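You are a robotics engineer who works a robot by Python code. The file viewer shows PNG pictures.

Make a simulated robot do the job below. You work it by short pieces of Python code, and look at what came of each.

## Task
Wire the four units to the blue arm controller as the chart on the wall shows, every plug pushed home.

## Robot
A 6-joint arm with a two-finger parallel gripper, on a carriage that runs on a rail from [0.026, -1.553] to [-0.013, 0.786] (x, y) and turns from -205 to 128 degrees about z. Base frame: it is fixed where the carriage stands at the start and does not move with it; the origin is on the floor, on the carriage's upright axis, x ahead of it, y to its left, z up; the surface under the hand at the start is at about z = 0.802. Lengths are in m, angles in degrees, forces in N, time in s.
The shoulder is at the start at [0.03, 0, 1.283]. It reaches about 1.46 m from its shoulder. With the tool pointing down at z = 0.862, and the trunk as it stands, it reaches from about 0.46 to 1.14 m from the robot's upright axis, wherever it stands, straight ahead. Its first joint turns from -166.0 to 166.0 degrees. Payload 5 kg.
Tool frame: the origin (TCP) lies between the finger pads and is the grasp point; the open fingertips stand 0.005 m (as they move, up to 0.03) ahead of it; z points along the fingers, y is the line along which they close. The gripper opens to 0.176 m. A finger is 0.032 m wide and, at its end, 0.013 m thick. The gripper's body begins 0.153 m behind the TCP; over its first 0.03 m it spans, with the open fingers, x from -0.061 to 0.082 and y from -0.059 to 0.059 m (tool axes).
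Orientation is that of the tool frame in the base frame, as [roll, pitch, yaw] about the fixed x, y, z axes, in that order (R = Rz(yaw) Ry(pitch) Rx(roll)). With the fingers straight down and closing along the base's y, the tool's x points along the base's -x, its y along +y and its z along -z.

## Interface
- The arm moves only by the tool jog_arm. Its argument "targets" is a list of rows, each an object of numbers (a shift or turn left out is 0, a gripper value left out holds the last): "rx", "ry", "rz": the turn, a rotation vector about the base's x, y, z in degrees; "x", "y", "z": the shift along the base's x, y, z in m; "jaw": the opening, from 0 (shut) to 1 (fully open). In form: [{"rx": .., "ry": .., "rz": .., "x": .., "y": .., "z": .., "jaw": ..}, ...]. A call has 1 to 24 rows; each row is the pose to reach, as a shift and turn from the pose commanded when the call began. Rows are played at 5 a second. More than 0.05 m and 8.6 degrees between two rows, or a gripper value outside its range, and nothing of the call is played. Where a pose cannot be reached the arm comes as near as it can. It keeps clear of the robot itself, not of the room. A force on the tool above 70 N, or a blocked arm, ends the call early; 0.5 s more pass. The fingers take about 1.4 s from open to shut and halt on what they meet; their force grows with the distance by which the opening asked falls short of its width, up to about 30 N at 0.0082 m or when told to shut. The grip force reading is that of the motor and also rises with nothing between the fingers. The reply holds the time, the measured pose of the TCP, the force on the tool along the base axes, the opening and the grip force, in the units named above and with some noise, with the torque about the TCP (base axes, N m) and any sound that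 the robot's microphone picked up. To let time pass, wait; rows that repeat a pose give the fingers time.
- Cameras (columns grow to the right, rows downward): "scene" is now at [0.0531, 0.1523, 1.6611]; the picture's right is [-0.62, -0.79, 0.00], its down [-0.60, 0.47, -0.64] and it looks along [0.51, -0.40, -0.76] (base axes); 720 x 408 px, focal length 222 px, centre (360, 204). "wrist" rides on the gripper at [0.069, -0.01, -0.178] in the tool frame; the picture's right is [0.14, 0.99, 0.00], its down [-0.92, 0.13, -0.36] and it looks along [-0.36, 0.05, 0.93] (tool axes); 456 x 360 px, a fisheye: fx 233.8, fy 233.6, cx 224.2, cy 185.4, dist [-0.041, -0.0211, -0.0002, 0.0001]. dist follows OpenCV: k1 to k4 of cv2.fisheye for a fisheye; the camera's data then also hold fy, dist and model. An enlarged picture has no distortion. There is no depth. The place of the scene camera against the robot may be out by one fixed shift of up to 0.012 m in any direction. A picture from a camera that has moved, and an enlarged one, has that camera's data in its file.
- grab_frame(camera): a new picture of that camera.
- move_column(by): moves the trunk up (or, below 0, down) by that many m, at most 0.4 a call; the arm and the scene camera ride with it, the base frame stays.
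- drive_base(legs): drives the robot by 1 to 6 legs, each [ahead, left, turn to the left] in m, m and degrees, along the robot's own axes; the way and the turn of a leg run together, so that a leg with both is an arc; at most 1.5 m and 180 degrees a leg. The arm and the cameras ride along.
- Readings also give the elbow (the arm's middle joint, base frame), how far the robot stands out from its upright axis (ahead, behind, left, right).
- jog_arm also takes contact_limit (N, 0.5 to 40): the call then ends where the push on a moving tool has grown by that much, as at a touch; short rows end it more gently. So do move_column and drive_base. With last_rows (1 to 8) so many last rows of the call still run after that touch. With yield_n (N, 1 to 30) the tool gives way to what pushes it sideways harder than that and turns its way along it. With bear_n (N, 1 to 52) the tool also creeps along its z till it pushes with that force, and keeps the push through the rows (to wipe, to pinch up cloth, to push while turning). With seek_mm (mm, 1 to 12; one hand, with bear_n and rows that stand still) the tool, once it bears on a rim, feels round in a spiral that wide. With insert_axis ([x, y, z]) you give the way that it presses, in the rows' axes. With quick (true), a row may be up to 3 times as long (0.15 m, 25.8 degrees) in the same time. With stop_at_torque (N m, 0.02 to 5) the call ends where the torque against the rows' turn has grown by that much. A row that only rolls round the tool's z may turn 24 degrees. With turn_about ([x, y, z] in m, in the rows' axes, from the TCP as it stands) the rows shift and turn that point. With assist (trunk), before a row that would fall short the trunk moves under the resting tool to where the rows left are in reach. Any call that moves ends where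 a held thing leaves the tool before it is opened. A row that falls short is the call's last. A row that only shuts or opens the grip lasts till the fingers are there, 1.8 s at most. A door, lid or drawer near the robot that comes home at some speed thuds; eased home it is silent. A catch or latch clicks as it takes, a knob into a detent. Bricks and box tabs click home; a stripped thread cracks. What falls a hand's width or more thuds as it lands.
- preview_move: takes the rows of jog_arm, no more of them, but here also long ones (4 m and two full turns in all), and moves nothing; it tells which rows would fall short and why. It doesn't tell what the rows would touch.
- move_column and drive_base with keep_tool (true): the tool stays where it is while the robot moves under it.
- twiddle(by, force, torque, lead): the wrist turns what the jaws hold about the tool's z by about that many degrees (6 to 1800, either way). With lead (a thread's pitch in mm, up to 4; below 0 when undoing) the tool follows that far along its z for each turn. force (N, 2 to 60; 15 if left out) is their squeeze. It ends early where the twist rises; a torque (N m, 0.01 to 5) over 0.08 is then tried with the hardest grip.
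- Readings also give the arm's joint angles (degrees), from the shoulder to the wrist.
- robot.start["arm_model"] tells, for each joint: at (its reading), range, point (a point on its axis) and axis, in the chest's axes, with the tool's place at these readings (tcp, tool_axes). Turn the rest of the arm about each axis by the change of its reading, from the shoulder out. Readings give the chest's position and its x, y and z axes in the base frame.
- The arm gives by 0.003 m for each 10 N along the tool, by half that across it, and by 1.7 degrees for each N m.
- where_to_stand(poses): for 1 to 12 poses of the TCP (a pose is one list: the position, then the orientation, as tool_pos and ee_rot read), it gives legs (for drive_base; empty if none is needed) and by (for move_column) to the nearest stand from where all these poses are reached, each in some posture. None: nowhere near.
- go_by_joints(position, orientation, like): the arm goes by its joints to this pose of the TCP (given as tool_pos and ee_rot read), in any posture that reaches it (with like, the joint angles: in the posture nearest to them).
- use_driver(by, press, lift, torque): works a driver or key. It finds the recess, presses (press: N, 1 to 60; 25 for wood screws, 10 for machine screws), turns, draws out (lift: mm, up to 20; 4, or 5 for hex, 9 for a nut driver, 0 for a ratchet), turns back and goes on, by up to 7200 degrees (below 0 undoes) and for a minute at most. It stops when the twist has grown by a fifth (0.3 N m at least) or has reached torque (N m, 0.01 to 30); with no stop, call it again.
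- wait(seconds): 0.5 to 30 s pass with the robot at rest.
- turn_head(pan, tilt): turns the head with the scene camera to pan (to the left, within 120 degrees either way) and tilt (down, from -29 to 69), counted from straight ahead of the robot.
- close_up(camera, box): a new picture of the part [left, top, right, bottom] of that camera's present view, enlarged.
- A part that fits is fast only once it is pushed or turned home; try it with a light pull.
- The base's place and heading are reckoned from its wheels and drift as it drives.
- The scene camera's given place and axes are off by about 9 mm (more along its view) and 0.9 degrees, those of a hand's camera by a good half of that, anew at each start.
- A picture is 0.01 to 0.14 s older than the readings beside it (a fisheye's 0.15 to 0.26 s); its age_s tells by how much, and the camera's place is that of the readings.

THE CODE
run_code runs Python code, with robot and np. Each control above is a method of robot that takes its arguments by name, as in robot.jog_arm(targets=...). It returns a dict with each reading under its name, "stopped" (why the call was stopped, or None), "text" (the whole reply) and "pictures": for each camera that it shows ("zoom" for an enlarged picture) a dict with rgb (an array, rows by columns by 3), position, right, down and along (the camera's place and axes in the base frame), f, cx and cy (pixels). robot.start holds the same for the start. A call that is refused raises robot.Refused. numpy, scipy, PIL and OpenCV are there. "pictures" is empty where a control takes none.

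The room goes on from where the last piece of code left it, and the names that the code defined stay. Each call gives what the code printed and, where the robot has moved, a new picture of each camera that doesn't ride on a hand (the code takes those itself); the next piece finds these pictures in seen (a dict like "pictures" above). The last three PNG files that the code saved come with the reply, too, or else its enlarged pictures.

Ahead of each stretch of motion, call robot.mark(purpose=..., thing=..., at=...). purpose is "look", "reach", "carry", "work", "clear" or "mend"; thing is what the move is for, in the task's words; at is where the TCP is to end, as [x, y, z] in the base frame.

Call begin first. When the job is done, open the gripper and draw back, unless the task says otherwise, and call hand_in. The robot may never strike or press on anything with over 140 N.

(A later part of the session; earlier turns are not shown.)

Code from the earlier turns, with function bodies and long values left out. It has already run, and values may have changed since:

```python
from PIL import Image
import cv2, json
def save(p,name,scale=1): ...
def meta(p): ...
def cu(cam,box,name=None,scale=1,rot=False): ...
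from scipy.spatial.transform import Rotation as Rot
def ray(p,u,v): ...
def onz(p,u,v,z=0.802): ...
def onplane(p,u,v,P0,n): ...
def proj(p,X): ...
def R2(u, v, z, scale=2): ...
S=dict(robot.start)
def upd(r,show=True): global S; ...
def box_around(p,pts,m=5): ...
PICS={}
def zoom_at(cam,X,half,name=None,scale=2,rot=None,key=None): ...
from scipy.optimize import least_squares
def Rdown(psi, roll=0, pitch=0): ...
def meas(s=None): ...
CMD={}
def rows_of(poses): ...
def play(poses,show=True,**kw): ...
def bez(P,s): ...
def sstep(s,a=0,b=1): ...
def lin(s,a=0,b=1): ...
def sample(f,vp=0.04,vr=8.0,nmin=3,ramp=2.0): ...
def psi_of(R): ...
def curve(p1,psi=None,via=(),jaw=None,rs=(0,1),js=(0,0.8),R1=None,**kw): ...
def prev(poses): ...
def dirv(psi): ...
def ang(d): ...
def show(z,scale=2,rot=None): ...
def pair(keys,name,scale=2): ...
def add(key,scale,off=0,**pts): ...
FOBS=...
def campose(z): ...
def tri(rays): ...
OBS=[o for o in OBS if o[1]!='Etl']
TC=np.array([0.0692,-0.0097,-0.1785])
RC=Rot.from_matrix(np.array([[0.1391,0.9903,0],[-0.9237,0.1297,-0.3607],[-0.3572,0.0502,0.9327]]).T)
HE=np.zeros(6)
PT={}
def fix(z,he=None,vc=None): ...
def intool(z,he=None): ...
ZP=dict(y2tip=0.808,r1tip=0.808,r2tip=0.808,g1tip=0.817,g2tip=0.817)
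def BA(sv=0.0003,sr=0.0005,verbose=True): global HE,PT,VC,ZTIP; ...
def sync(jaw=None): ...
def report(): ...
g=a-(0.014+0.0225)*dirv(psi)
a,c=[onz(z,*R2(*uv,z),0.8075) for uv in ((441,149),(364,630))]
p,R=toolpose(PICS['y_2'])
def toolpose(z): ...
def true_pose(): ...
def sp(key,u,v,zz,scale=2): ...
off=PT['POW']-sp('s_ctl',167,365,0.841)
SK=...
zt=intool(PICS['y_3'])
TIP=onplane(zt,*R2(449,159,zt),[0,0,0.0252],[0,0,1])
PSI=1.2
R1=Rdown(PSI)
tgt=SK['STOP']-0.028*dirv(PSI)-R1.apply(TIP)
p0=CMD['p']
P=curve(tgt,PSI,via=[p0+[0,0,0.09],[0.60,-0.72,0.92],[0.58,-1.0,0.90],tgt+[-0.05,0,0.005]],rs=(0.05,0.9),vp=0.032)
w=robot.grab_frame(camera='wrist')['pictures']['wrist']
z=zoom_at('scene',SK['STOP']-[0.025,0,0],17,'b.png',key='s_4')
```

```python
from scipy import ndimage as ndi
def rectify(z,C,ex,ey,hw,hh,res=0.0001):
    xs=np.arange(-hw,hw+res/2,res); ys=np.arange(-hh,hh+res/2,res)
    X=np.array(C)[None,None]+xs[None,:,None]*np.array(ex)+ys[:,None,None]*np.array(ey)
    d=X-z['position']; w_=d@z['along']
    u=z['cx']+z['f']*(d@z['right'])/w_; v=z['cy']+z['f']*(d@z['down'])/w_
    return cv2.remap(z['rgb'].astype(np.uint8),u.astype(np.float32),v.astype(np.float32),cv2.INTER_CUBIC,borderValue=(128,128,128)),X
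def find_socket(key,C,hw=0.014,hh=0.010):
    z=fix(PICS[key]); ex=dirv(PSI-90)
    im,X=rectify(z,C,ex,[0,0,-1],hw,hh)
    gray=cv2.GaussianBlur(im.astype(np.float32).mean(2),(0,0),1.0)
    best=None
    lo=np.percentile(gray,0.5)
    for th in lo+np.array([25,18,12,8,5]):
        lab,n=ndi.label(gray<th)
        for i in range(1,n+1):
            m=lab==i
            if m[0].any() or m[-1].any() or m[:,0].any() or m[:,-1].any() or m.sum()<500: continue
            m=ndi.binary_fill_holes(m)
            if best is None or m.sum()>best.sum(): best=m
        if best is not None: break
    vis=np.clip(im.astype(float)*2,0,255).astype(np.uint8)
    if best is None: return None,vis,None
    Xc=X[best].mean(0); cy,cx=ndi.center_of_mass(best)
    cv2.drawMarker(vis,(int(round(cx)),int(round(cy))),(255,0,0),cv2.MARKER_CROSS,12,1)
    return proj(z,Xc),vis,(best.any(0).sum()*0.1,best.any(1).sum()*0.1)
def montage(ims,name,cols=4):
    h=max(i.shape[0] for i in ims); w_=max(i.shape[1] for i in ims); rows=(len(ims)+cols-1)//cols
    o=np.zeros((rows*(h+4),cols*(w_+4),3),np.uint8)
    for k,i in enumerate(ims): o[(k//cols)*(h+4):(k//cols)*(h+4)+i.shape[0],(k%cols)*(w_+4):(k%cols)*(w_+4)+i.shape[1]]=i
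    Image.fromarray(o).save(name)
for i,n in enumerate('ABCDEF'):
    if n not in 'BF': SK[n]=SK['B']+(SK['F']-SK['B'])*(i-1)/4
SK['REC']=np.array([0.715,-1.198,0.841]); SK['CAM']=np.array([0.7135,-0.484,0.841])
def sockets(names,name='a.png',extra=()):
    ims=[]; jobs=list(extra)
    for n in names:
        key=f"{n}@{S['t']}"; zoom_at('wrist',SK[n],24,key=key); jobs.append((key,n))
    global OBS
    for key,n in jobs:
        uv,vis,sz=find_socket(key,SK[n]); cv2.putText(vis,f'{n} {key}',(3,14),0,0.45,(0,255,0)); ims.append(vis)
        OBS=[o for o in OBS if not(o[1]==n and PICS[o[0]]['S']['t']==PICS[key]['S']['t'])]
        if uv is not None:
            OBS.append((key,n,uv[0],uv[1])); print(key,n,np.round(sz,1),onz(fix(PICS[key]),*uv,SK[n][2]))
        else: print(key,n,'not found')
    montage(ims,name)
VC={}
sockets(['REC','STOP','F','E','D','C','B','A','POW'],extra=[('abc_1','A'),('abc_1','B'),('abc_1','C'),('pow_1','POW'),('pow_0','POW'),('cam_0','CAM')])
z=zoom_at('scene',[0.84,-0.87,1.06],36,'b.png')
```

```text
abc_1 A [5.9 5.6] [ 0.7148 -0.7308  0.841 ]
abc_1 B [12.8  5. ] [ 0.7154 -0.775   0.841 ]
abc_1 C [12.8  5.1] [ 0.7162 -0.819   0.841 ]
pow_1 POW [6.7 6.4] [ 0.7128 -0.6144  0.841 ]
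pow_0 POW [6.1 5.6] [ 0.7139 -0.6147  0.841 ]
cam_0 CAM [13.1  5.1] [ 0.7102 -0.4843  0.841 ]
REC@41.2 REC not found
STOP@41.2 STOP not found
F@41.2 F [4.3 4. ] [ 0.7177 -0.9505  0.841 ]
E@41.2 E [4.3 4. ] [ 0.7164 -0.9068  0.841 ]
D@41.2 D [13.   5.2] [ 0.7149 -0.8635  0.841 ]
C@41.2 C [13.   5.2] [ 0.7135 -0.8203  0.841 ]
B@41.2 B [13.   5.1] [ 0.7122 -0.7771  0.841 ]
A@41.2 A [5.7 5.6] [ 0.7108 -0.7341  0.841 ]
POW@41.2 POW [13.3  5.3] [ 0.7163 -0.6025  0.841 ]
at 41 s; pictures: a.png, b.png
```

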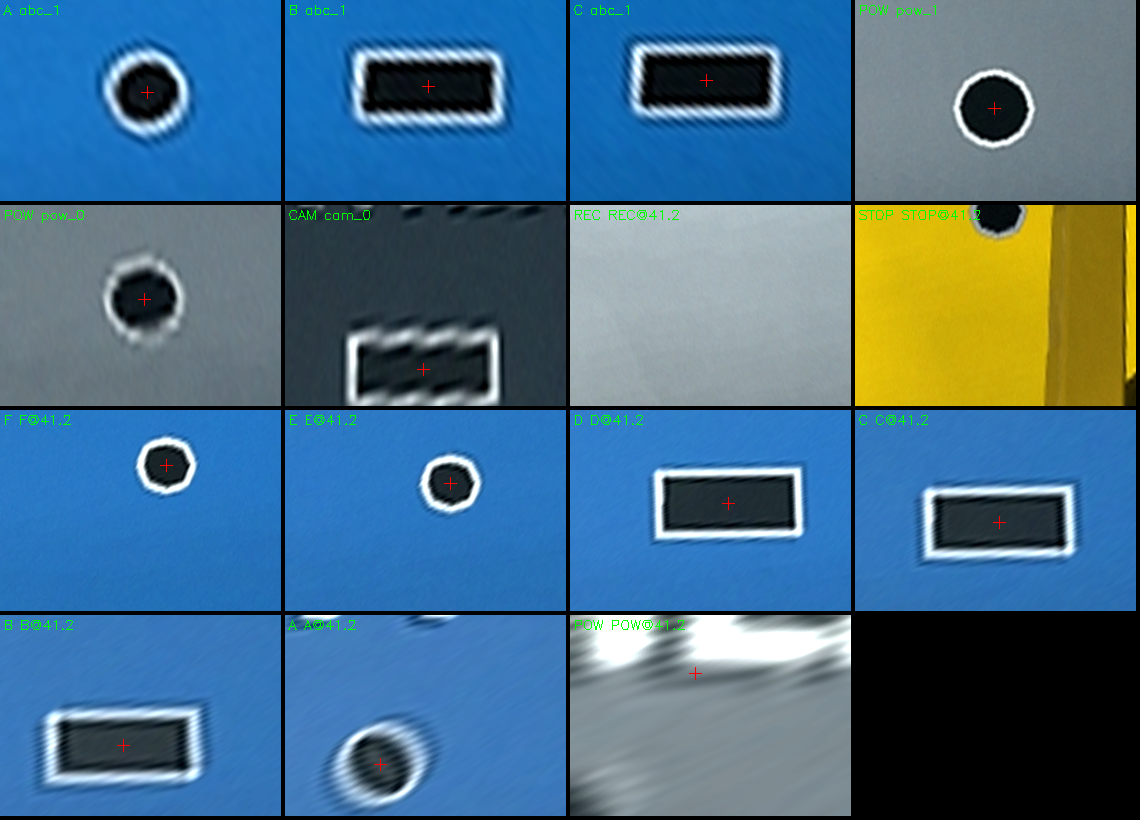

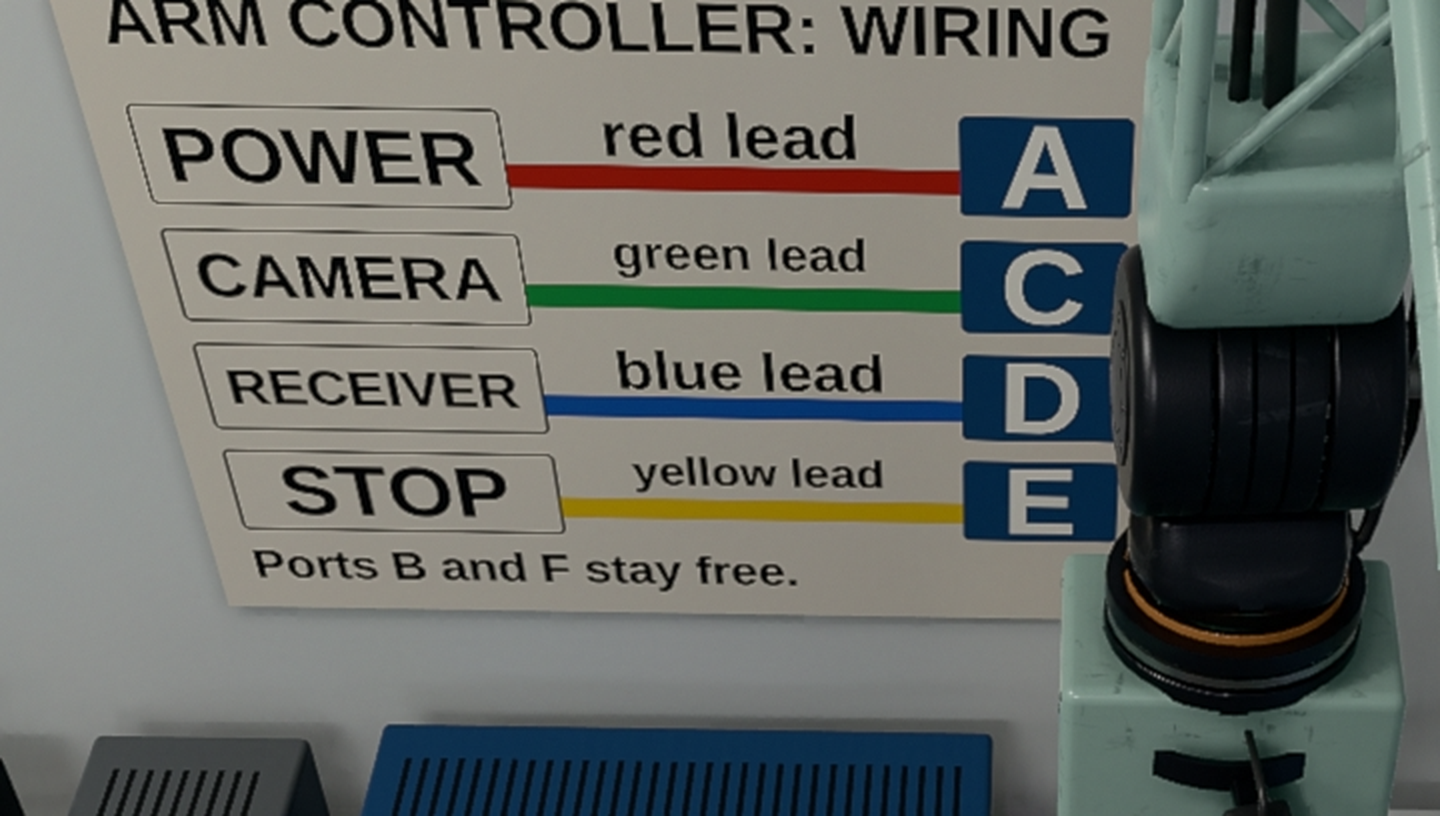

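```python
PSI=1.6
SK['STOP']=np.array([0.721,-1.066,0.841]); SK['REC']=np.array([0.725,-1.198,0.841]); SK['POW']=np.array([0.708,-0.619,0.841]); SK['CAM']=np.array([0.7102,-0.4843,.841])
sockets(['REC','STOP','POW'],extra=[('cam_0','CAM')])
add('y_2',2,y2tip=(441,149))
FOBS+=[('y_2',(-1,1),R2(273,335,PICS['y_2'])),('y_2',(1,1),R2(222,617,PICS['y_2'])),('y_2',(1,-1),R2(497,657,PICS['y_2']))]
SOCK=['CAM','POW','A','B','C','D','E','F','STOP','REC']
def BA(sv=0.0008,sr=0.0015,verbose=True):
    global HE,VC,PT,ZTIP,PSI,ZS
    ob=[o for o in OBS if PICS[o[0]]['cam']=='wrist']
    names=[n for n in dict.fromkeys(o[1] for o in ob) if n in SOCK or len({PICS[o[0]]['S']['t'] for o in ob if o[1]==n})>1]
    ob=[o for o in ob if o[1] in names]
    ts=list(dict.fromkeys(PICS[o[0]]['S']['t'] for o in ob))
    X0=[SK[n] if n in SOCK else tri([(fix(PICS[k])['position'],ray(fix(PICS[k]),u,v)) for k,m,u,v in ob if m==n])[0] for n in names]
    TP={k:toolpose(PICS[k]) for k in {o[0] for o in ob}}
    p0=np.array([TP[o[0]][0] for o in ob]); R0=Rot.concatenate([TP[o[0]][1] for o in ob])
    ti=[ts.index(PICS[o[0]]['S']['t']) for o in ob]; ni=[names.index(o[1]) for o in ob]
    ff=np.array([PICS[o[0]]['f'] for o in ob])[:,None]; cc=np.array([[PICS[o[0]]['cx'],PICS[o[0]]['cy']] for o in ob]); UV=np.array([o[2:] for o in ob])
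    sg=np.array([0.5 if o[1] in SOCK else 1.0 for o in ob])[:,None]
    def unpack(x): return x[:6],x[6],x[7],x[8:11],x[11:11+6*len(ts)].reshape(-1,6),x[11+6*len(ts):].reshape(-1,3)
    def res(x):
        he,zt,dz,ln,vc,X=unpack(x)
        R=Rot.from_rotvec(vc[ti,3:])*R0; c=p0+vc[ti,:3]+R.apply(TC+he[:3])
        d=(R*Rot.from_rotvec(he[3:])*RC).inv().apply(X[ni]-c)
        out=list(((cc+ff*d[:,:2]/d[:,2:]-UV)/sg).ravel())
        for k,(sx,sy),uv in FOBS:
            z=PICS[k]; out+=list((proj(intool(z,he),[sx*0.0152,sy*z['S']['opening']/2,zt])-uv)/3)
        for n,P in zip(names,X):
            if n in ZP: out.append((P[2]-ZP[n]-dz)/0.0007)
            if n in SOCK:
                s_=0.00005 if n in 'ABCDEF' else 0.0002
                out+=[(P[2]-ln[2])/s_,(P[0]-ln[0]+ln[1]*(P[1]+0.85))/s_]
        out+=list(he[:3]/0.004)+list(he[3:]/0.008)+[(zt-0.029)/0.001,dz/0.002,(0.802+dz+zt-0.8308)/0.0007]
        out+=list((vc[:,:3]/sv).ravel())+list((vc[:,3:]/sr).ravel())
        return np.array(out)
    s=least_squares(res,np.r_[HE,0.029,0,0.716,0.025,0.841,np.zeros(6*len(ts)),np.ravel(X0)],x_scale=0.001)
    HE,ZTIP,dz,ln,vc,X=unpack(s.x); VC=dict(zip(ts,vc)); PT=dict(zip(names,X)); PSI=np.degrees(ln[1]); ZS=ln[2]
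    for n in names:
        if n in SOCK: SK[n]=PT[n].copy()
    sd=np.sqrt(np.diag(np.linalg.inv(s.jac.T@s.jac)))
    print('HE mm',HE[:3]*1e3,'deg',np.degrees(HE[3:]),'sd',sd[:3]*1e3,np.degrees(sd[3:6]),'\nztip',round(ZTIP,4),'dz',round(dz,4),'line',ln,'psi',round(PSI,2),'sd',sd[8:11],'cost',round(2*s.cost,1),len(s.fun)-len(s.x))
    for t in (ts if verbose else ts[-1:]): print(t,VC[t][:3]*1e3,np.degrees(VC[t][3:]))
    if verbose:
        for n in names: print(n,PT[n],[np.round(s.fun[2*i:2*i+2],1).tolist() for i,o in enumerate(ob) if o[1]==n])
        print('finger',s.fun[2*len(ob):2*len(ob)+2*len(FOBS)])
BA()
zt=intool(PICS['y_4']); print(onplane(zt,*R2(426,515,zt),[0,0,0.0252],[0,0,1]))
zt=intool(PICS['y_3']); print(onplane(zt,*R2(449,159,zt),[0,0,0.0252],[0,0,1]),onplane(zt,*R2(378,643,zt),[0,0,0.0252],[0,0,1]))
```

```text
cam_0 CAM [12.9  5. ] [ 0.7102 -0.4843  0.841 ]
REC@41.2 REC [13.5  5.7] [ 0.7255 -1.1963  0.841 ]
STOP@41.2 STOP [4.6 4.2] [ 0.7213 -1.0652  0.841 ]
POW@41.2 POW [7.2 6.1] [ 0.707  -0.6228  0.841 ]
HE mm [-4.4581 -3.7805  4.6593] deg [-0.2815 -0.252  -0.1775] sd [0.6405 0.4045 1.3042] [0.0865 0.1259 0.1337] 
ztip 0.0287 dz -0.0001 line [0.7165 0.0236 0.8408] psi 1.35 sd [0.0007 0.0023 0.0013] cost 19.2 45
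29.6 [ 0.0825 -0.7958  0.2253] [-0.0674 -0.0262 -0.0223]
32.5 [-0.1617  0.9868 -0.0096] [-0.0083  0.0257  0.0811]
41.2 [ 0.0264 -0.0647  0.1313] [ 0.0608 -0.0005 -0.05  ]
36.4 [ 0.0528 -0.1262 -0.061 ] [-0.0011 -0.0001 -0.0006]
Pbl [ 0.7102 -0.5737  0.8557] [[-0.1, 0.2], [0.1, 0.0]]
Rbr [ 0.7122 -0.655   0.8556] [[-0.2, 0.2], [0.1, 0.1]]
powscrew [ 0.7072 -0.6145  0.8052] [[-0.5, 0.7], [0.6, 0.1]]
g1tip [ 0.3977 -0.5819  0.8166] [[-0.3, -0.2], [-0.1, 0.2]]
g2tip [ 0.4378 -0.5791  0.8164] [[-0.5, 0.1], [0.1, 0.3]]
r2tip [ 0.3039 -0.4921  0.8081] [[0.3, 0.3], [0.2, -0.3]]
r1tip [ 0.3241 -0.5241  0.8081] [[0.3, 0.1], [0.1, -0.2]]
y2tip [ 0.5259 -0.6034  0.8081] [[0.2, -0.5], [-0.5, -0.0], [-0.0, -0.0]]
A [ 0.7136 -0.7297  0.8408] [[0.0, 0.1], [-0.1, 0.1]]
B [ 0.7147 -0.7738  0.8408] [[-0.1, 0.2], [-0.1, 0.2]]
C [ 0.7157 -0.8179  0.8408] [[-0.2, 0.1], [-0.0, 0.3]]
POW [ 0.7109 -0.6141  0.8407] [[-0.2, -0.2], [0.2, -0.2], [0.3, 0.4]]
F [ 0.7188 -0.9501  0.8408] [[0.0, -0.2]]
E [ 0.7178 -0.906   0.8408] [[0.0, -0.3]]
D [ 0.7167 -0.862   0.8408] [[-0.0, 0.2]]
CAM [ 0.7079 -0.4841  0.8408] [[0.0, -0.2]]
REC [ 0.7246 -1.1958  0.8408] [[-0.0, 0.1]]
STOP [ 0.7215 -1.0654  0.8408] [[-0.0, 0.0]]
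finger [-0.189  -1.8462 -0.3112  0.1171  0.5359  0.2679 -0.1199  0.561   0.0071 -0.1208  0.5084  0.2185]
[-0.0363  0.0004  0.0252]
[-0.0364  0.0002  0.0252] [ 0.0157 -0.0002  0.0252]
at 41 s; pictures: a.png
```

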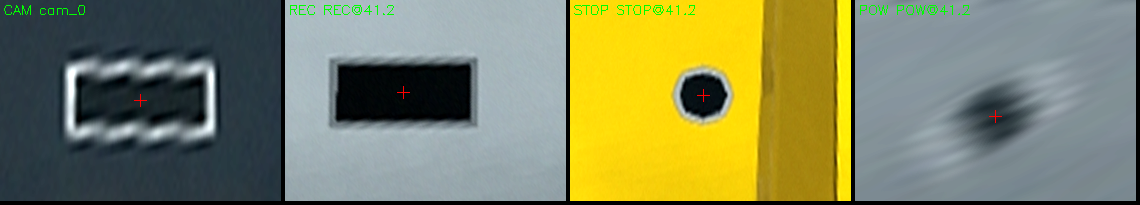

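```python
def best_pose():
    p,R=true_pose(); vc=VC.get(S['t'],np.zeros(6)); return p+vc[:3],Rot.from_rotvec(vc[3:])*R
def syncb(): CMD['p'],CMD['R']=best_pose()
zt=intool(PICS['y_4']); TIP=onplane(zt,*R2(426,515,zt),[0,0,0.0248],[0,0,1])
syncb(); print(CMD['p'],psi_of(CMD['R']),TIP)
R1=Rdown(PSI-0.3)
def at_depth(n,d,R=None): return SK[n]+d*dirv(PSI)-(R or R1).apply(TIP)
def rel(n):
    p,R=best_pose(); d=p+R.apply(TIP)-SK[n]; o=np.array([d@dirv(PSI),d@dirv(PSI+90),d[2]])*1e3
    print('tip rel. socket (in, left, up) mm',o.round(2),'rot',(R*Rdown(PSI).inv()).as_rotvec(degrees=True).round(2)); return o
tgt=at_depth('STOP',-0.003)
robot.mark(purpose='carry',thing='yellow lead plug to the STOP unit',at=[float(v) for v in tgt])
r=play(curve(tgt,R1=R1,via=[at_depth('STOP',-0.015)],vp=0.012))
sockets(['REC','STOP','F','E','D','C','B'],'c.png'); BA(verbose=False); rel('STOP')
z=zoom_at('wrist',SK['STOP']-[0.01,0,0],25,'a.png',key='y_5')
```

```text
[ 0.6516 -1.0687  0.8661] 0.6892460472385561 [-0.0361  0.0004  0.0248]
{'stopped': None, 't': 42.5, 'tool_pos': [0.6819, -1.0649, 0.8654], 'ee_rot': [-179.9, 0.2, -178.7], 'contact_force': [0.4, 0.9, 0.2], 'ft_torque': [-0.04, 0.02, 0.03], 'opening': 0.0122, 'finger_force': 29.8}
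['joint angles: [32.6, 50.8, 0.0, 121.2, -0.6, 7.8, 6.4]', "joints allow a turn about the tool's z of: [170.0, -180.0]"] err [-0.0005  0.0016 -0.0002] [-0.0959 -0.202   0.2469]
REC@42.5 REC [13.7  5.8] [ 0.7211 -1.1948  0.8408]
STOP@42.5 STOP [4.7 4.4] [ 0.7184 -1.0658  0.8408]
F@42.5 F [4.4 4.2] [ 0.7159 -0.9509  0.8408]
E@42.5 E [4.4 4.2] [ 0.715  -0.9069  0.8408]
D@42.5 D [13.2  5.6] [ 0.7141 -0.8627  0.8408]
C@42.5 C [13.1  5.4] [ 0.7131 -0.8187  0.8408]
B@42.5 B [12.8  5.2] [ 0.7122 -0.7745  0.8408]
HE mm [-4.281  -3.4616  4.7162] deg [-0.2451 -0.2911 -0.0155] sd [0.6269 0.3678 1.2838] [0.0753 0.1231 0.1144] 
ztip 0.0287 dz -0.0001 line [0.7156 0.0201 0.8408] psi 1.15 sd [0.0005 0.002  0.0013] cost 31.3 59
42.5 [1.1931 0.1781 0.688 ] [-0.1151 -0.0135  0.0105]
tip rel. socket (in, left, up) mm [-0.93  1.45  0.7 ] rot [-0.19 -0.32  0.07]
at 43 s; pictures: scene, c.png, a.png
```

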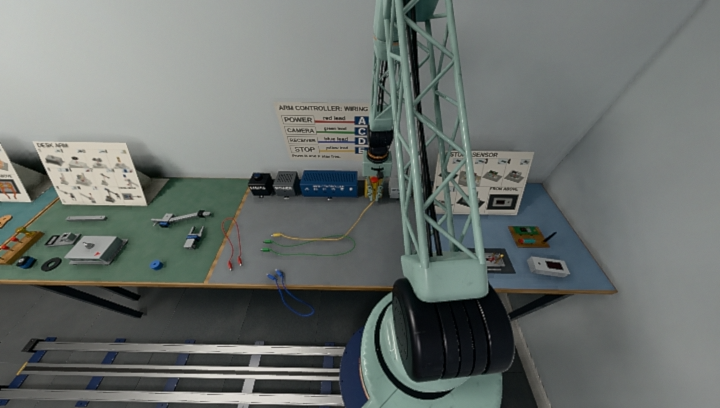

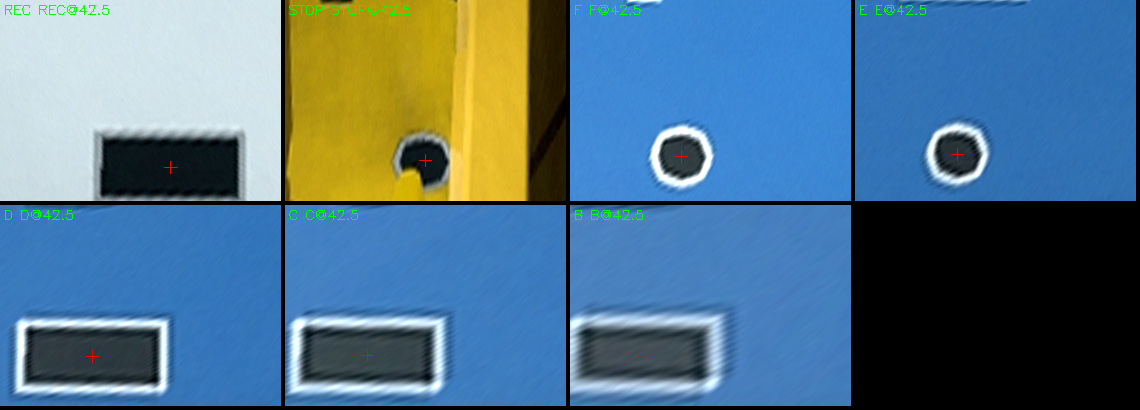

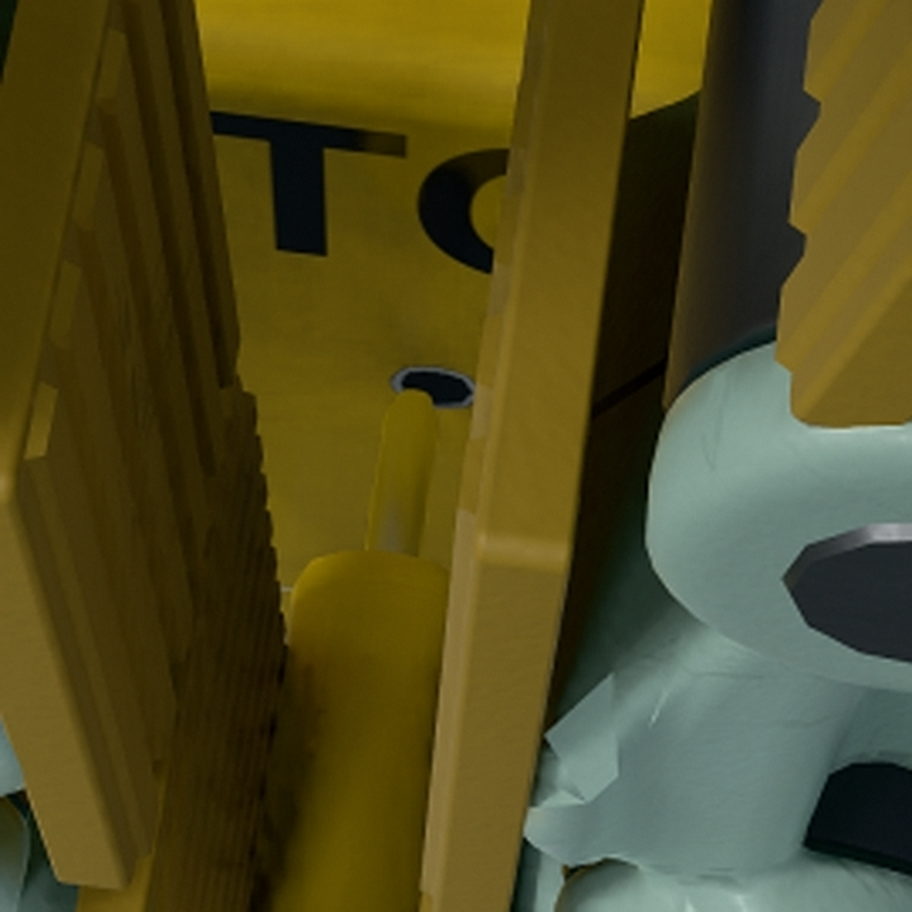

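```python
OBS=[o for o in OBS if o[0] not in('B@42.5','STOP@42.5')]
syncb(); R1=CMD['R']
robot.mark(purpose='work',thing='yellow lead plug into the STOP unit',at=[float(v) for v in at_depth('STOP',0.014)])
P=[(at_depth('STOP',d),R1,None) for d in np.r_[-0.001,0,0.001,np.arange(0.003,0.0195,0.002)]]
r=play(P,contact_limit=10); rel('STOP')
z=zoom_at('wrist',SK['STOP']-[0.01,0,0],25,'a.png',key='y_6')
z=zoom_at('scene',SK['STOP']-[0.015,0,0],15,'b.png')
```

```text
{'stopped': "stopped in row 11: the force on the tool changed by as much as was asked; the commanded pose now lies on the row's line, as far along as the tool got", 't': 45.2, 'tool_pos': [0.6925, -1.0684, 0.8678], 'ee_rot': [-179.9, -0.6, -178.9], 'contact_force': [-0.7, 0.7, -0.6], 'ft_torque': [-0.02, 0.12, -0.02], 'opening': 0.0122, 'finger_force': 30.0}
['joint angles: [32.8, 51.1, 0.0, 119.2, -0.3, 10.3, 5.9]', "joints allow a turn about the tool's z of: [170.0, -180.0]", "stopped in row 11: the force on the tool changed by as much as was asked; the commanded pose now lies on the row's line, as far along as the tool got"] err [-0.0102 -0.002   0.0024] [ 0.0827  0.9185 -0.1209]
tip rel. socket (in, left, up) mm [ 8.59 -1.39  1.02] rot [-0.11  0.53  0.01]
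at 45 s; pictures: scene, a.png, b.png
```

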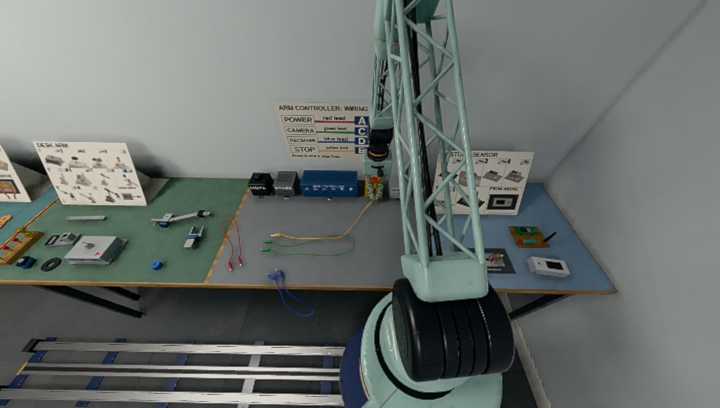

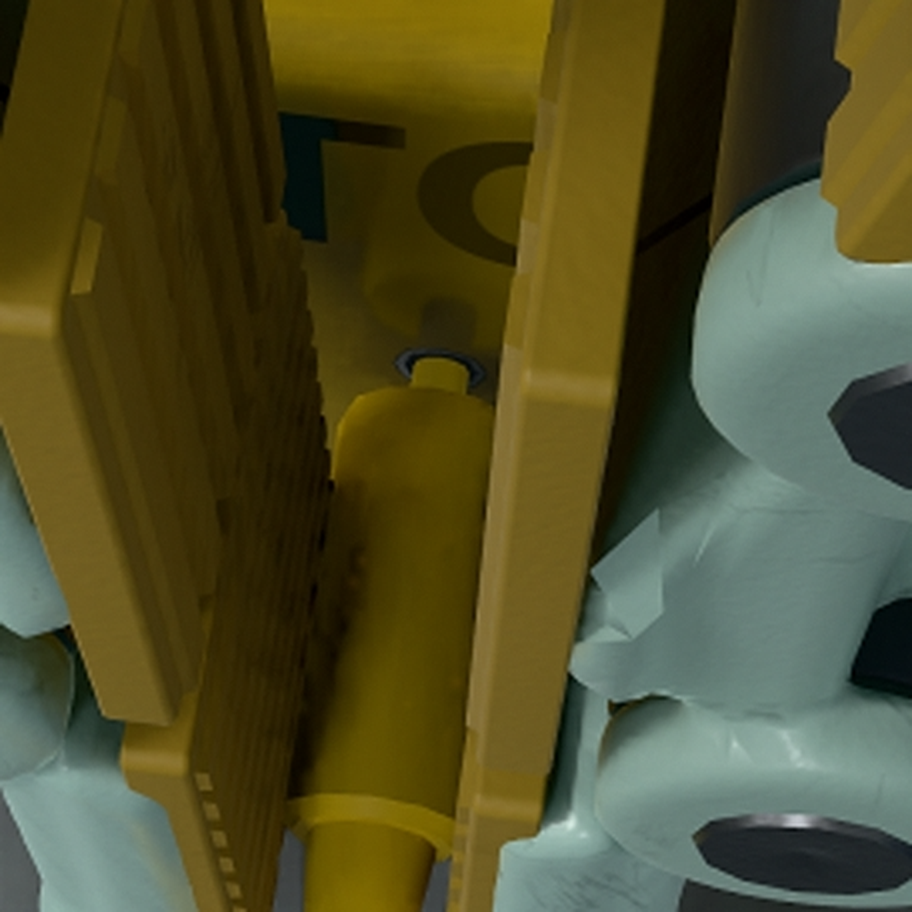

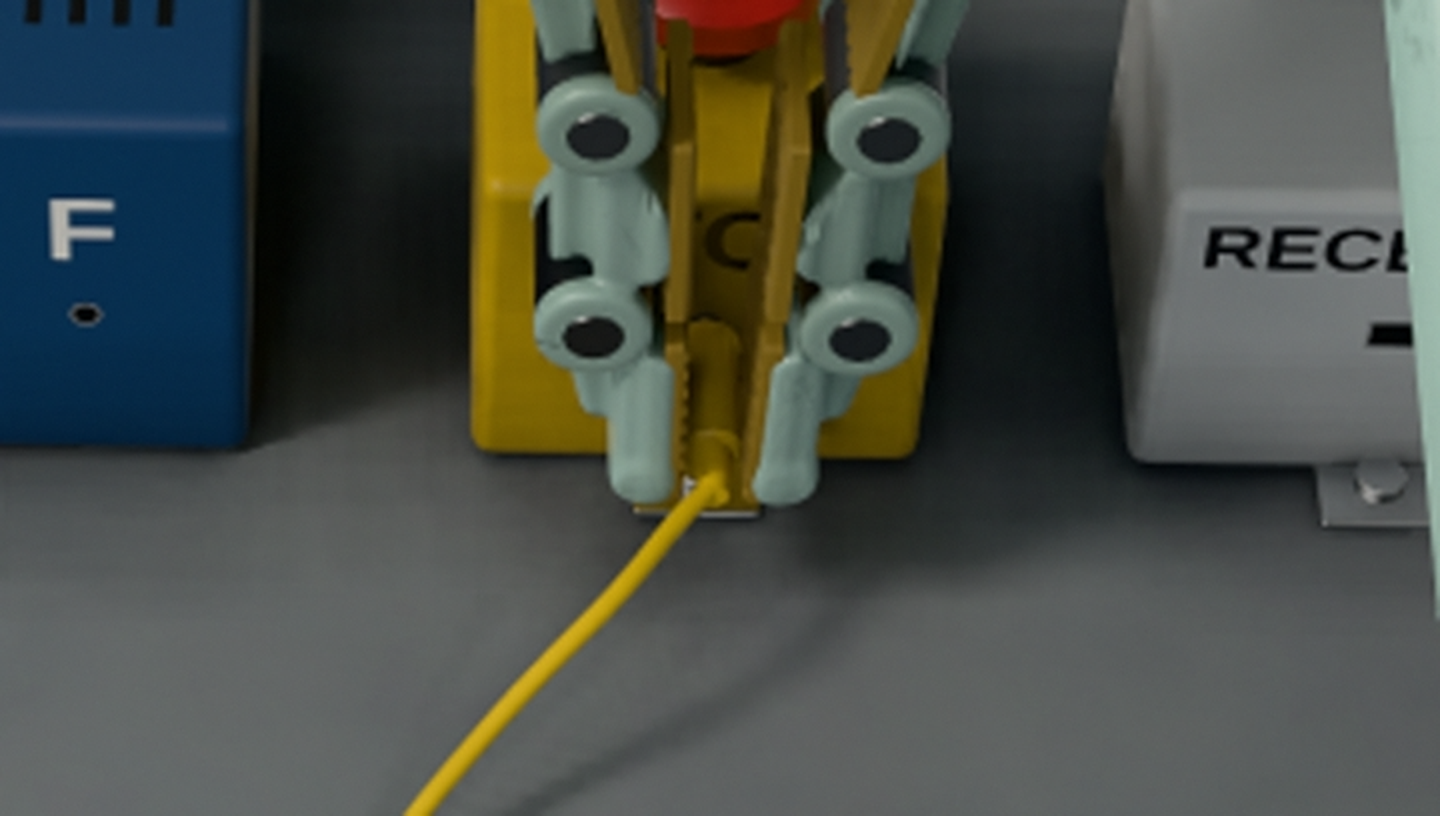

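```python
def push(d,step=0.0015,**kw):
    p=CMD['p'].copy(); n=max(1,int(np.ceil(abs(d)/step)))
    return play([(p+dirv(PSI)*d*(i+1)/n,CMD['R'],None) for i in range(n)],**kw)
r=push(0.0085,contact_limit=30); rel('STOP')
z=zoom_at('wrist',SK['STOP']-[0.01,0,0],25,'a.png',key='y_7')
```

```text
{'stopped': None, 't': 46.7, 'tool_pos': [0.6963, -1.0685, 0.8665], 'ee_rot': [-179.8, -0.4, -178.9], 'contact_force': [-8.5, -1.8, 3.9], 'ft_torque': [-0.08, 0.08, -0.07], 'opening': 0.0122, 'finger_force': 29.6}
['joint angles: [32.8, 51.2, 0.0, 118.7, -0.7, 10.6, 6.4]', "joints allow a turn about the tool's z of: [170.0, -180.0]", 'heard: snap'] err [-0.0049 -0.0007 -0.0005] [-0.1015 -0.1387 -0.0586]
tip rel. socket (in, left, up) mm [12.71 -1.39  0.43] rot [-0.19  0.35 -0.08]
at 47 s; pictures: scene, a.png
```

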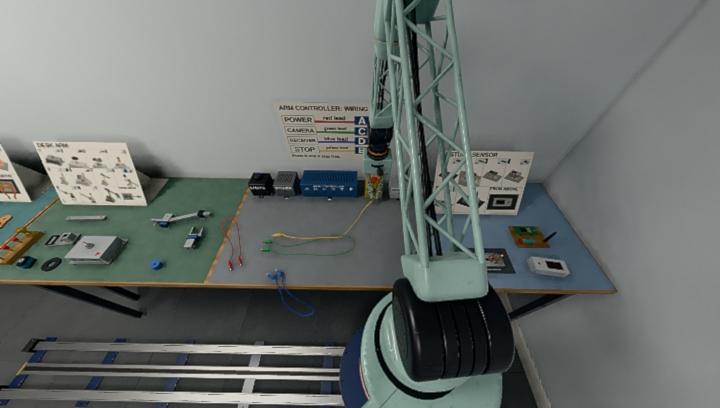

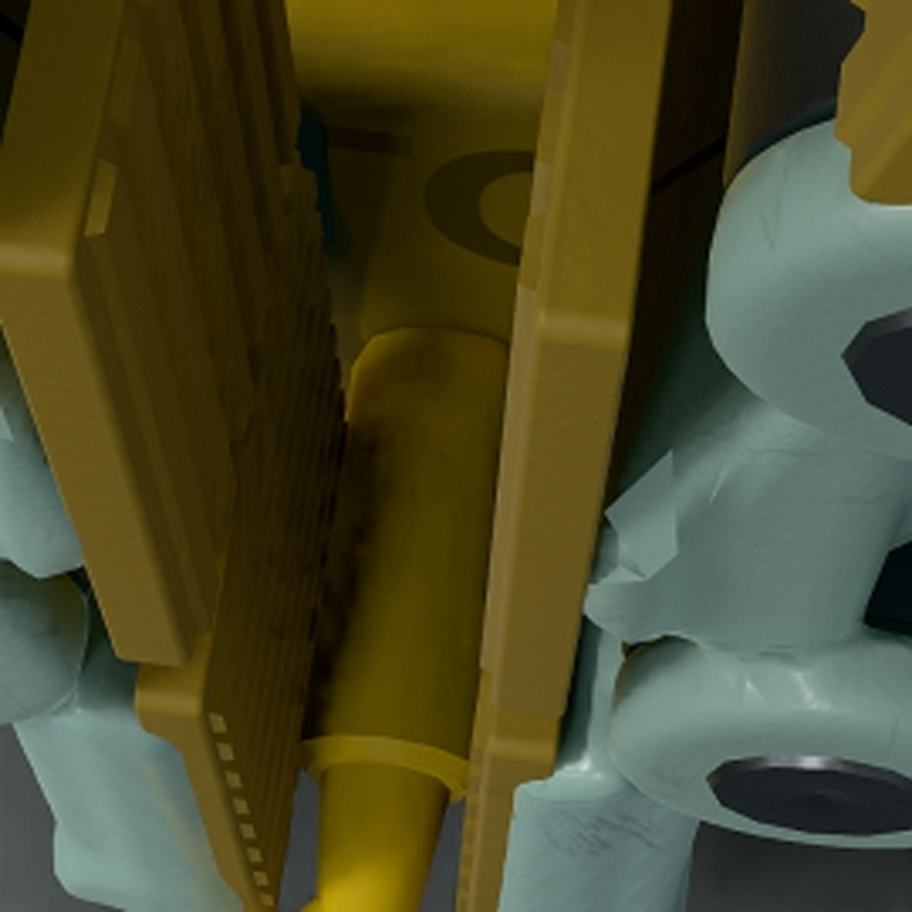

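```python
r=push(-0.0065,step=0.0022); rel('STOP')
z=zoom_at('wrist',SK['STOP']-[0.01,0,0],25,'a.png',key='y_8')
z=zoom_at('scene',[0.45,-0.63,0.81],20,'b.png',key='s_8')
```

```text
{'stopped': None, 't': 47.5, 'tool_pos': [0.696, -1.0686, 0.8661], 'ee_rot': [-180.0, 0.4, -178.8], 'contact_force': [4.0, -2.0, 0.7], 'ft_torque': [-0.01, -0.32, -0.06], 'opening': 0.0122, 'finger_force': 29.4}
['joint angles: [32.8, 51.1, 0.0, 119.4, -0.4, 9.0, 6.1]', "joints allow a turn about the tool's z of: [170.0, -180.0]"] err [ 0.0013 -0.0007 -0.0009] [ 0.1151 -0.9345  0.0404]
tip rel. socket (in, left, up) mm [12.21 -1.    0.07] rot [ 0.01 -0.48 -0.01]
at 48 s; pictures: scene, a.png, b.png
```

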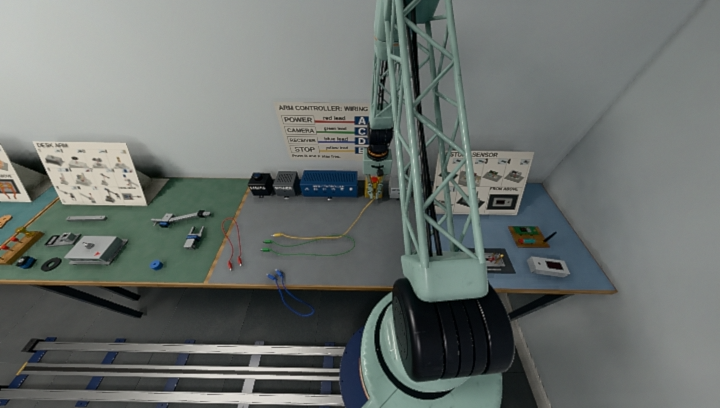

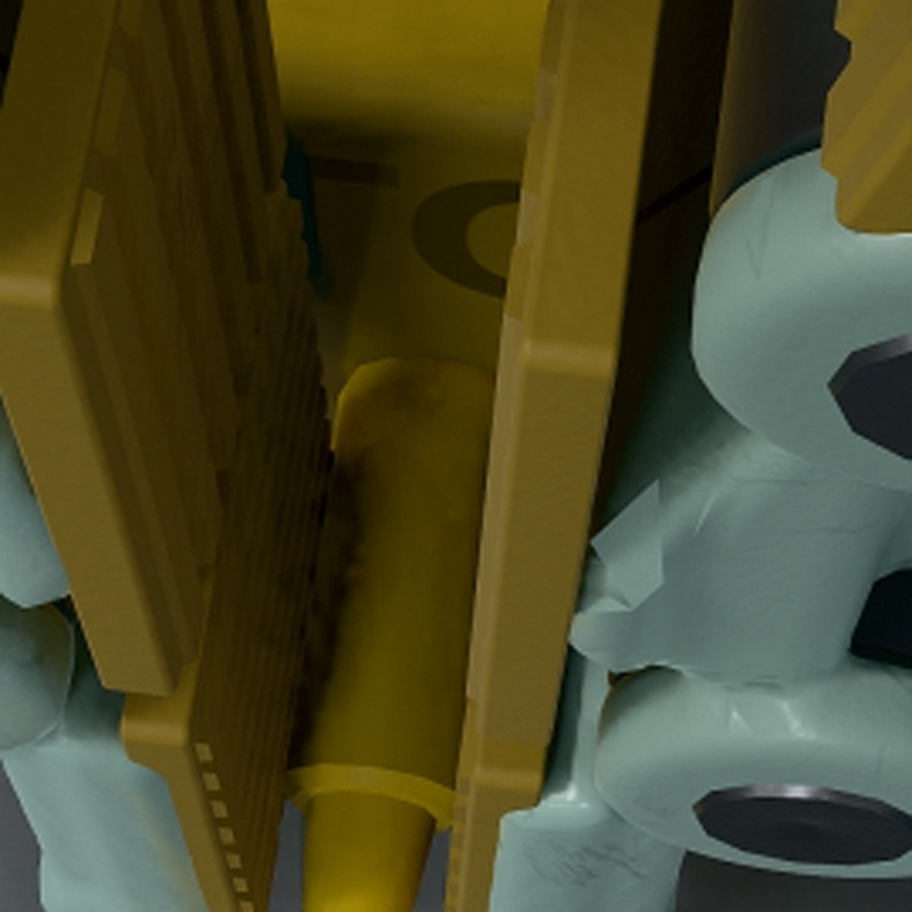

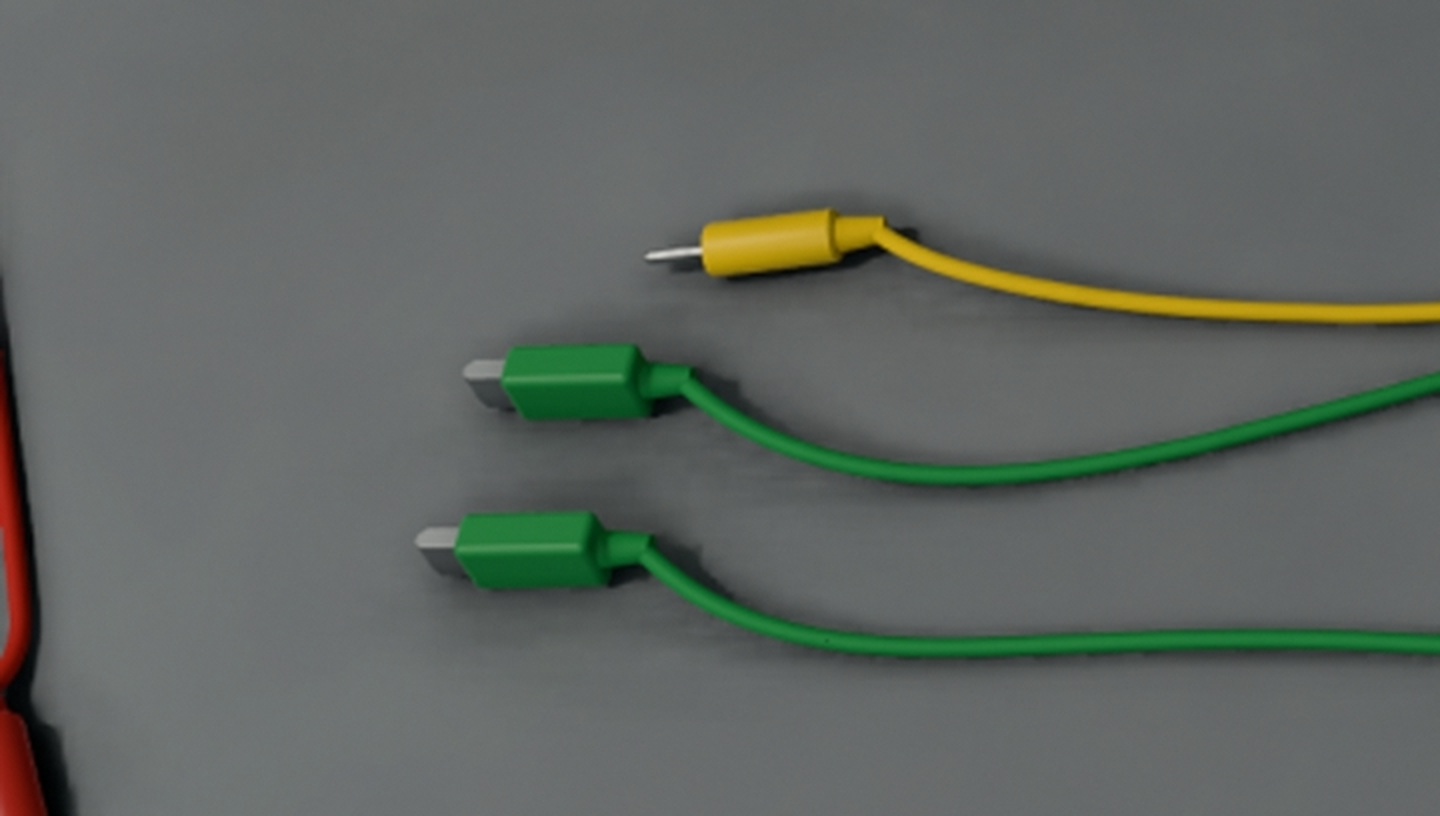

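```python
SOFF=PT['g2tip']-sp('s_8',466,370,PT['g2tip'][2]); print(SOFF,PT['g1tip']-sp('s_8',417,538,PT['g1tip'][2]))
a=sp('s_8',646,257,0.808)+SOFF; c=sp('s_8',882,229,0.808)+SOFF
psi=ang(a-c); g=a-0.0365*dirv(psi); print(a,c,psi,g)
def fl(v): return [float(x) for x in v]
def release(thing,opening):
    p=CMD['p']+0.001*dirv(PSI); R=CMD['R']
    robot.mark(purpose='clear',thing=thing,at=fl(p+[-0.004,0,0.022]))
    return play([(CMD['p'],R,opening/0.176),(p+[-0.001,0,0.006],R,None),(p+[-0.004,0,0.022],R,None)])
release('yellow lead plug in the STOP unit',0.028)
z=zoom_at('wrist',SK['STOP']-[0.015,0,0],25,'c.png',key='y_9')
p0=CMD['p']; h=np.array([g[0],g[1],0.872])
P=curve(h,psi,via=[p0+[-0.03,0,0.06],h+[0,0,0.08]],rs=(0.12,0.95),vp=0.042)
robot.mark(purpose='reach',thing='yellow lead, second plug',at=[float(g[0]),float(g[1]),0.833])
r=play(P); report()
z=zoom_at('wrist',[g[0],g[1],0.81],40,'a.png',key='y_10')
```

```text
[-0.0155 -0.003   0.    ] [-0.0155 -0.0035  0.    ]
[ 0.472  -0.6055  0.808 ] [ 0.4804 -0.6556  0.808 ] 99.54461658628037 [ 0.478  -0.6415  0.808 ]
{'stopped': None, 't': 49.4, 'tool_pos': [0.689, -1.0661, 0.887], 'ee_rot': [180.0, 0.2, -179.0], 'contact_force': [0.5, 0.4, -0.1], 'ft_torque': [0.03, 0.08, -0.01], 'opening': 0.0276, 'finger_force': 0.1}
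['joint angles: [32.7, 49.0, 0.0, 120.3, -0.2, 10.4, 6.0]', "joints allow a turn about the tool's z of: [170.0, -180.0]"] err [-0.0027  0.0018 -0.002 ] [ 0.1097 -0.7347 -0.1597]
{'stopped': None, 't': 53.4, 'tool_pos': [0.4738, -0.6401, 0.8695], 'ee_rot': [180.0, 0.5, -80.4], 'contact_force': [0.3, 0.8, -0.6], 'ft_torque': [-0.03, 0.02, 0.02], 'opening': 0.0276, 'finger_force': 0.0}
['joint angles: [-9.6, 50.9, 0.0, 118.6, 2.3, 10.2, -52.6]', "joints allow a turn about the tool's z of: [230.0, -120.0]"] err [-0.0042  0.0014 -0.0025] [0.493  0.0831 0.0554]
true [ 0.474  -0.6398  0.8696] psi 99.59 err mm [-3.9992  1.6911 -2.4467] deg [0.5528 0.1493 0.0439]
at 53 s; pictures: scene, c.png, a.png
```

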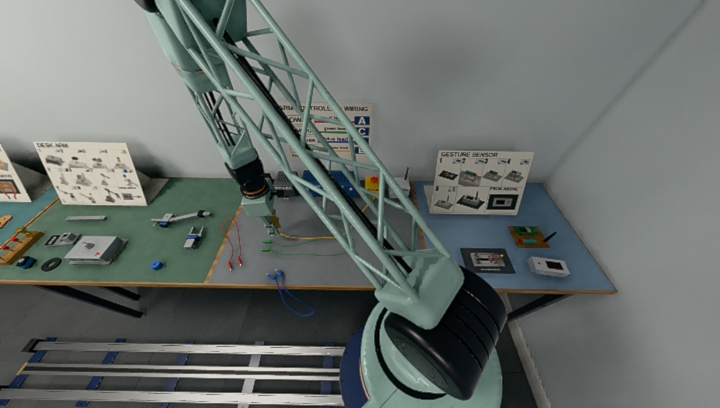

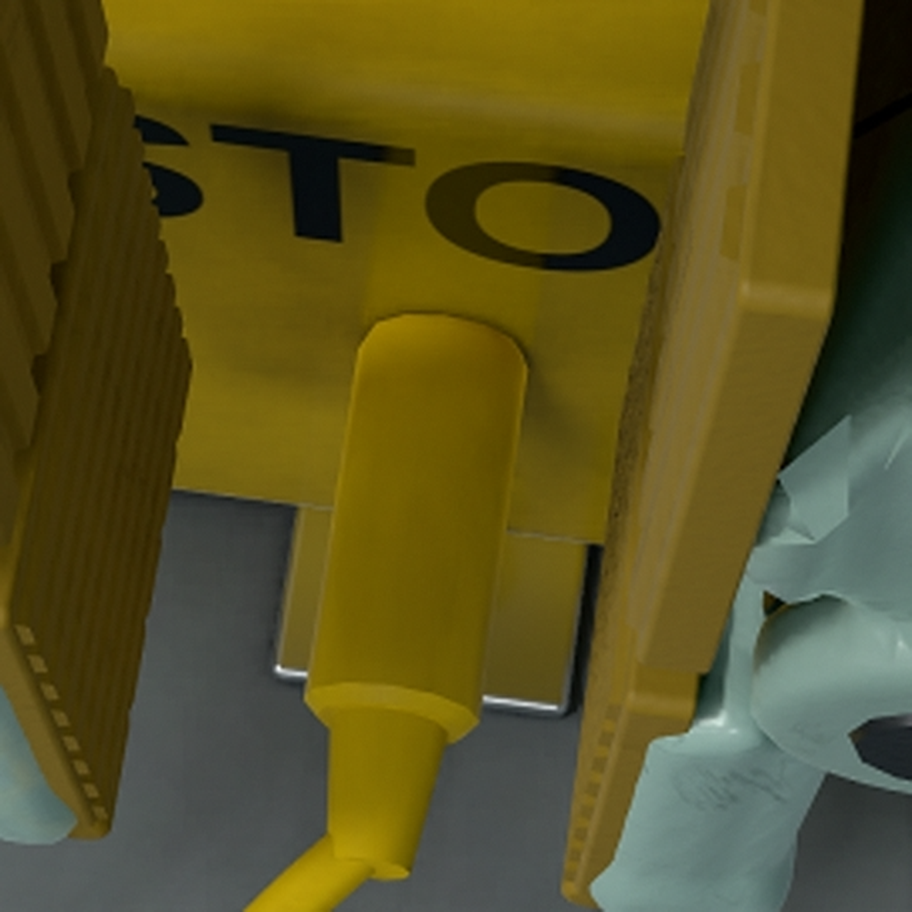

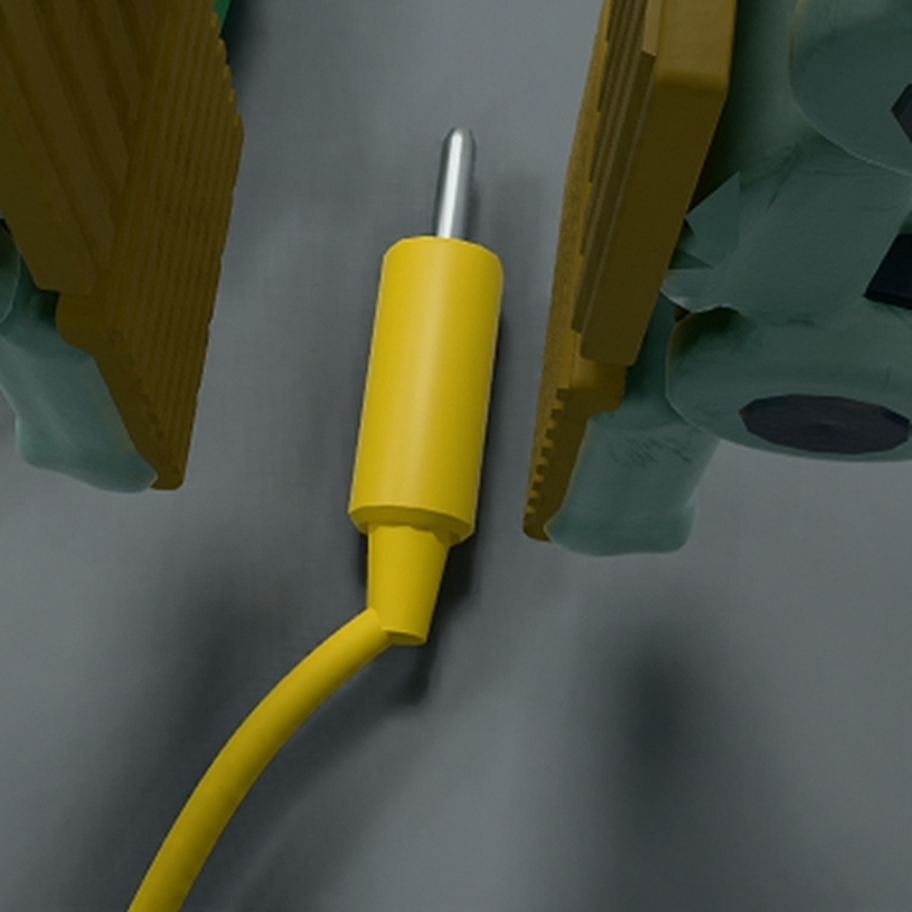

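```python
sockets(['POW','A','B','C'],'c.png'); BA(verbose=False); syncb()
z=fix(PICS['y_10'])
a,c=[onz(z,*R2(*uv,z),0.808) for uv in ((460,127),(397,634))]
psi=ang(a-c); g=a-0.0362*dirv(psi); print(a,c,psi,np.linalg.norm(a-c),g,CMD['p'])
def grasp(g,psi,open_=None,zg=0.8325):
    t=np.array([g[0],g[1],zg])
    P=curve(t,psi,via=[t+[0,0,0.022]],jaw=None if open_ is None else open_/0.176,js=(0,0.5),rs=(0,0.7),vp=0.014)
    r=play(P); report(); return r
r=grasp(g,psi,0.024)
z=zoom_at('wrist',[g[0],g[1],0.81],40,'b.png',key='y_11')
if abs(S['contact_force'][2])<2.5:
    z0=true_pose()[0][2]
    r=play([(CMD['p'],CMD['R'],0.0)]); report()
    z=zoom_at('wrist',[g[0],g[1],0.81],40,'a.png',key='y_12')
```

```text
POW@53.4 POW [6.6 6.4] [ 0.7085 -0.6154  0.8408]
A@53.4 A [6.4 6.2] [ 0.7107 -0.7296  0.8408]
B@53.4 B [13.1  5.4] [ 0.7115 -0.7733  0.8408]
C@53.4 C [13.2  5.5] [ 0.7124 -0.8171  0.8408]
HE mm [-4.3287 -3.4673  4.3031] deg [-0.2303 -0.251  -0.0501] sd [0.5471 0.3528 1.2376] [0.0704 0.1005 0.1073] 
ztip 0.0287 dz -0.0002 line [0.7156 0.0208 0.8407] psi 1.19 sd [0.0005 0.0019 0.0013] cost 33.4 63
53.4 [ 0.185 -0.141  1.116] [-0.0145 -0.0547  0.003 ]
[ 0.4711 -0.6054  0.808 ] [ 0.4807 -0.6562  0.808 ] 100.77422669187408 0.051721773126999944 [ 0.4778 -0.6409  0.808 ] [ 0.4742 -0.6399  0.8707]
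{'stopped': None, 't': 54.8, 'tool_pos': [0.48, -0.6422, 0.833], 'ee_rot': [179.8, 0.4, -79.0], 'contact_force': [0.1, -0.1, -0.5], 'ft_torque': [-0.01, -0.02, 0.02], 'opening': 0.0239, 'finger_force': 0.0}
['joint angles: [-9.1, 54.4, 0.0, 117.3, 3.5, 8.2, -55.8]', "joints allow a turn about the tool's z of: [230.0, -120.0]"] err [ 0.0022 -0.0013  0.0005] [0.355  0.2719 0.2265]
true [ 0.4798 -0.6414  0.8316] psi 100.99 err mm [ 1.9309 -0.4998 -0.9414] deg [0.4378 0.266  0.2165]
{'stopped': None, 't': 55.6, 'tool_pos': [0.4799, -0.6423, 0.8331], 'ee_rot': [179.8, 0.4, -79.0], 'contact_force': [-0.4, 0.0, -0.1], 'ft_torque': [0.03, -0.01, 0.03], 'opening': 0.0117, 'finger_force': 29.3}
['mean force: [0.03, 0.02, -0.06]', 'joint angles: [-9.1, 54.4, 0.0, 117.4, 3.5, 8.2, -55.7]', "joints allow a turn about the tool's z of: [230.0, -120.0]"] err [ 0.0021 -0.0014  0.0006] [0.355  0.2719 0.2265]
true [ 0.4796 -0.6415  0.8316] psi 100.99 err mm [ 1.7881 -0.5951 -0.8906] deg [0.4406 0.2619 0.2149]
at 56 s; pictures: scene, c.png, b.png, a.png
```

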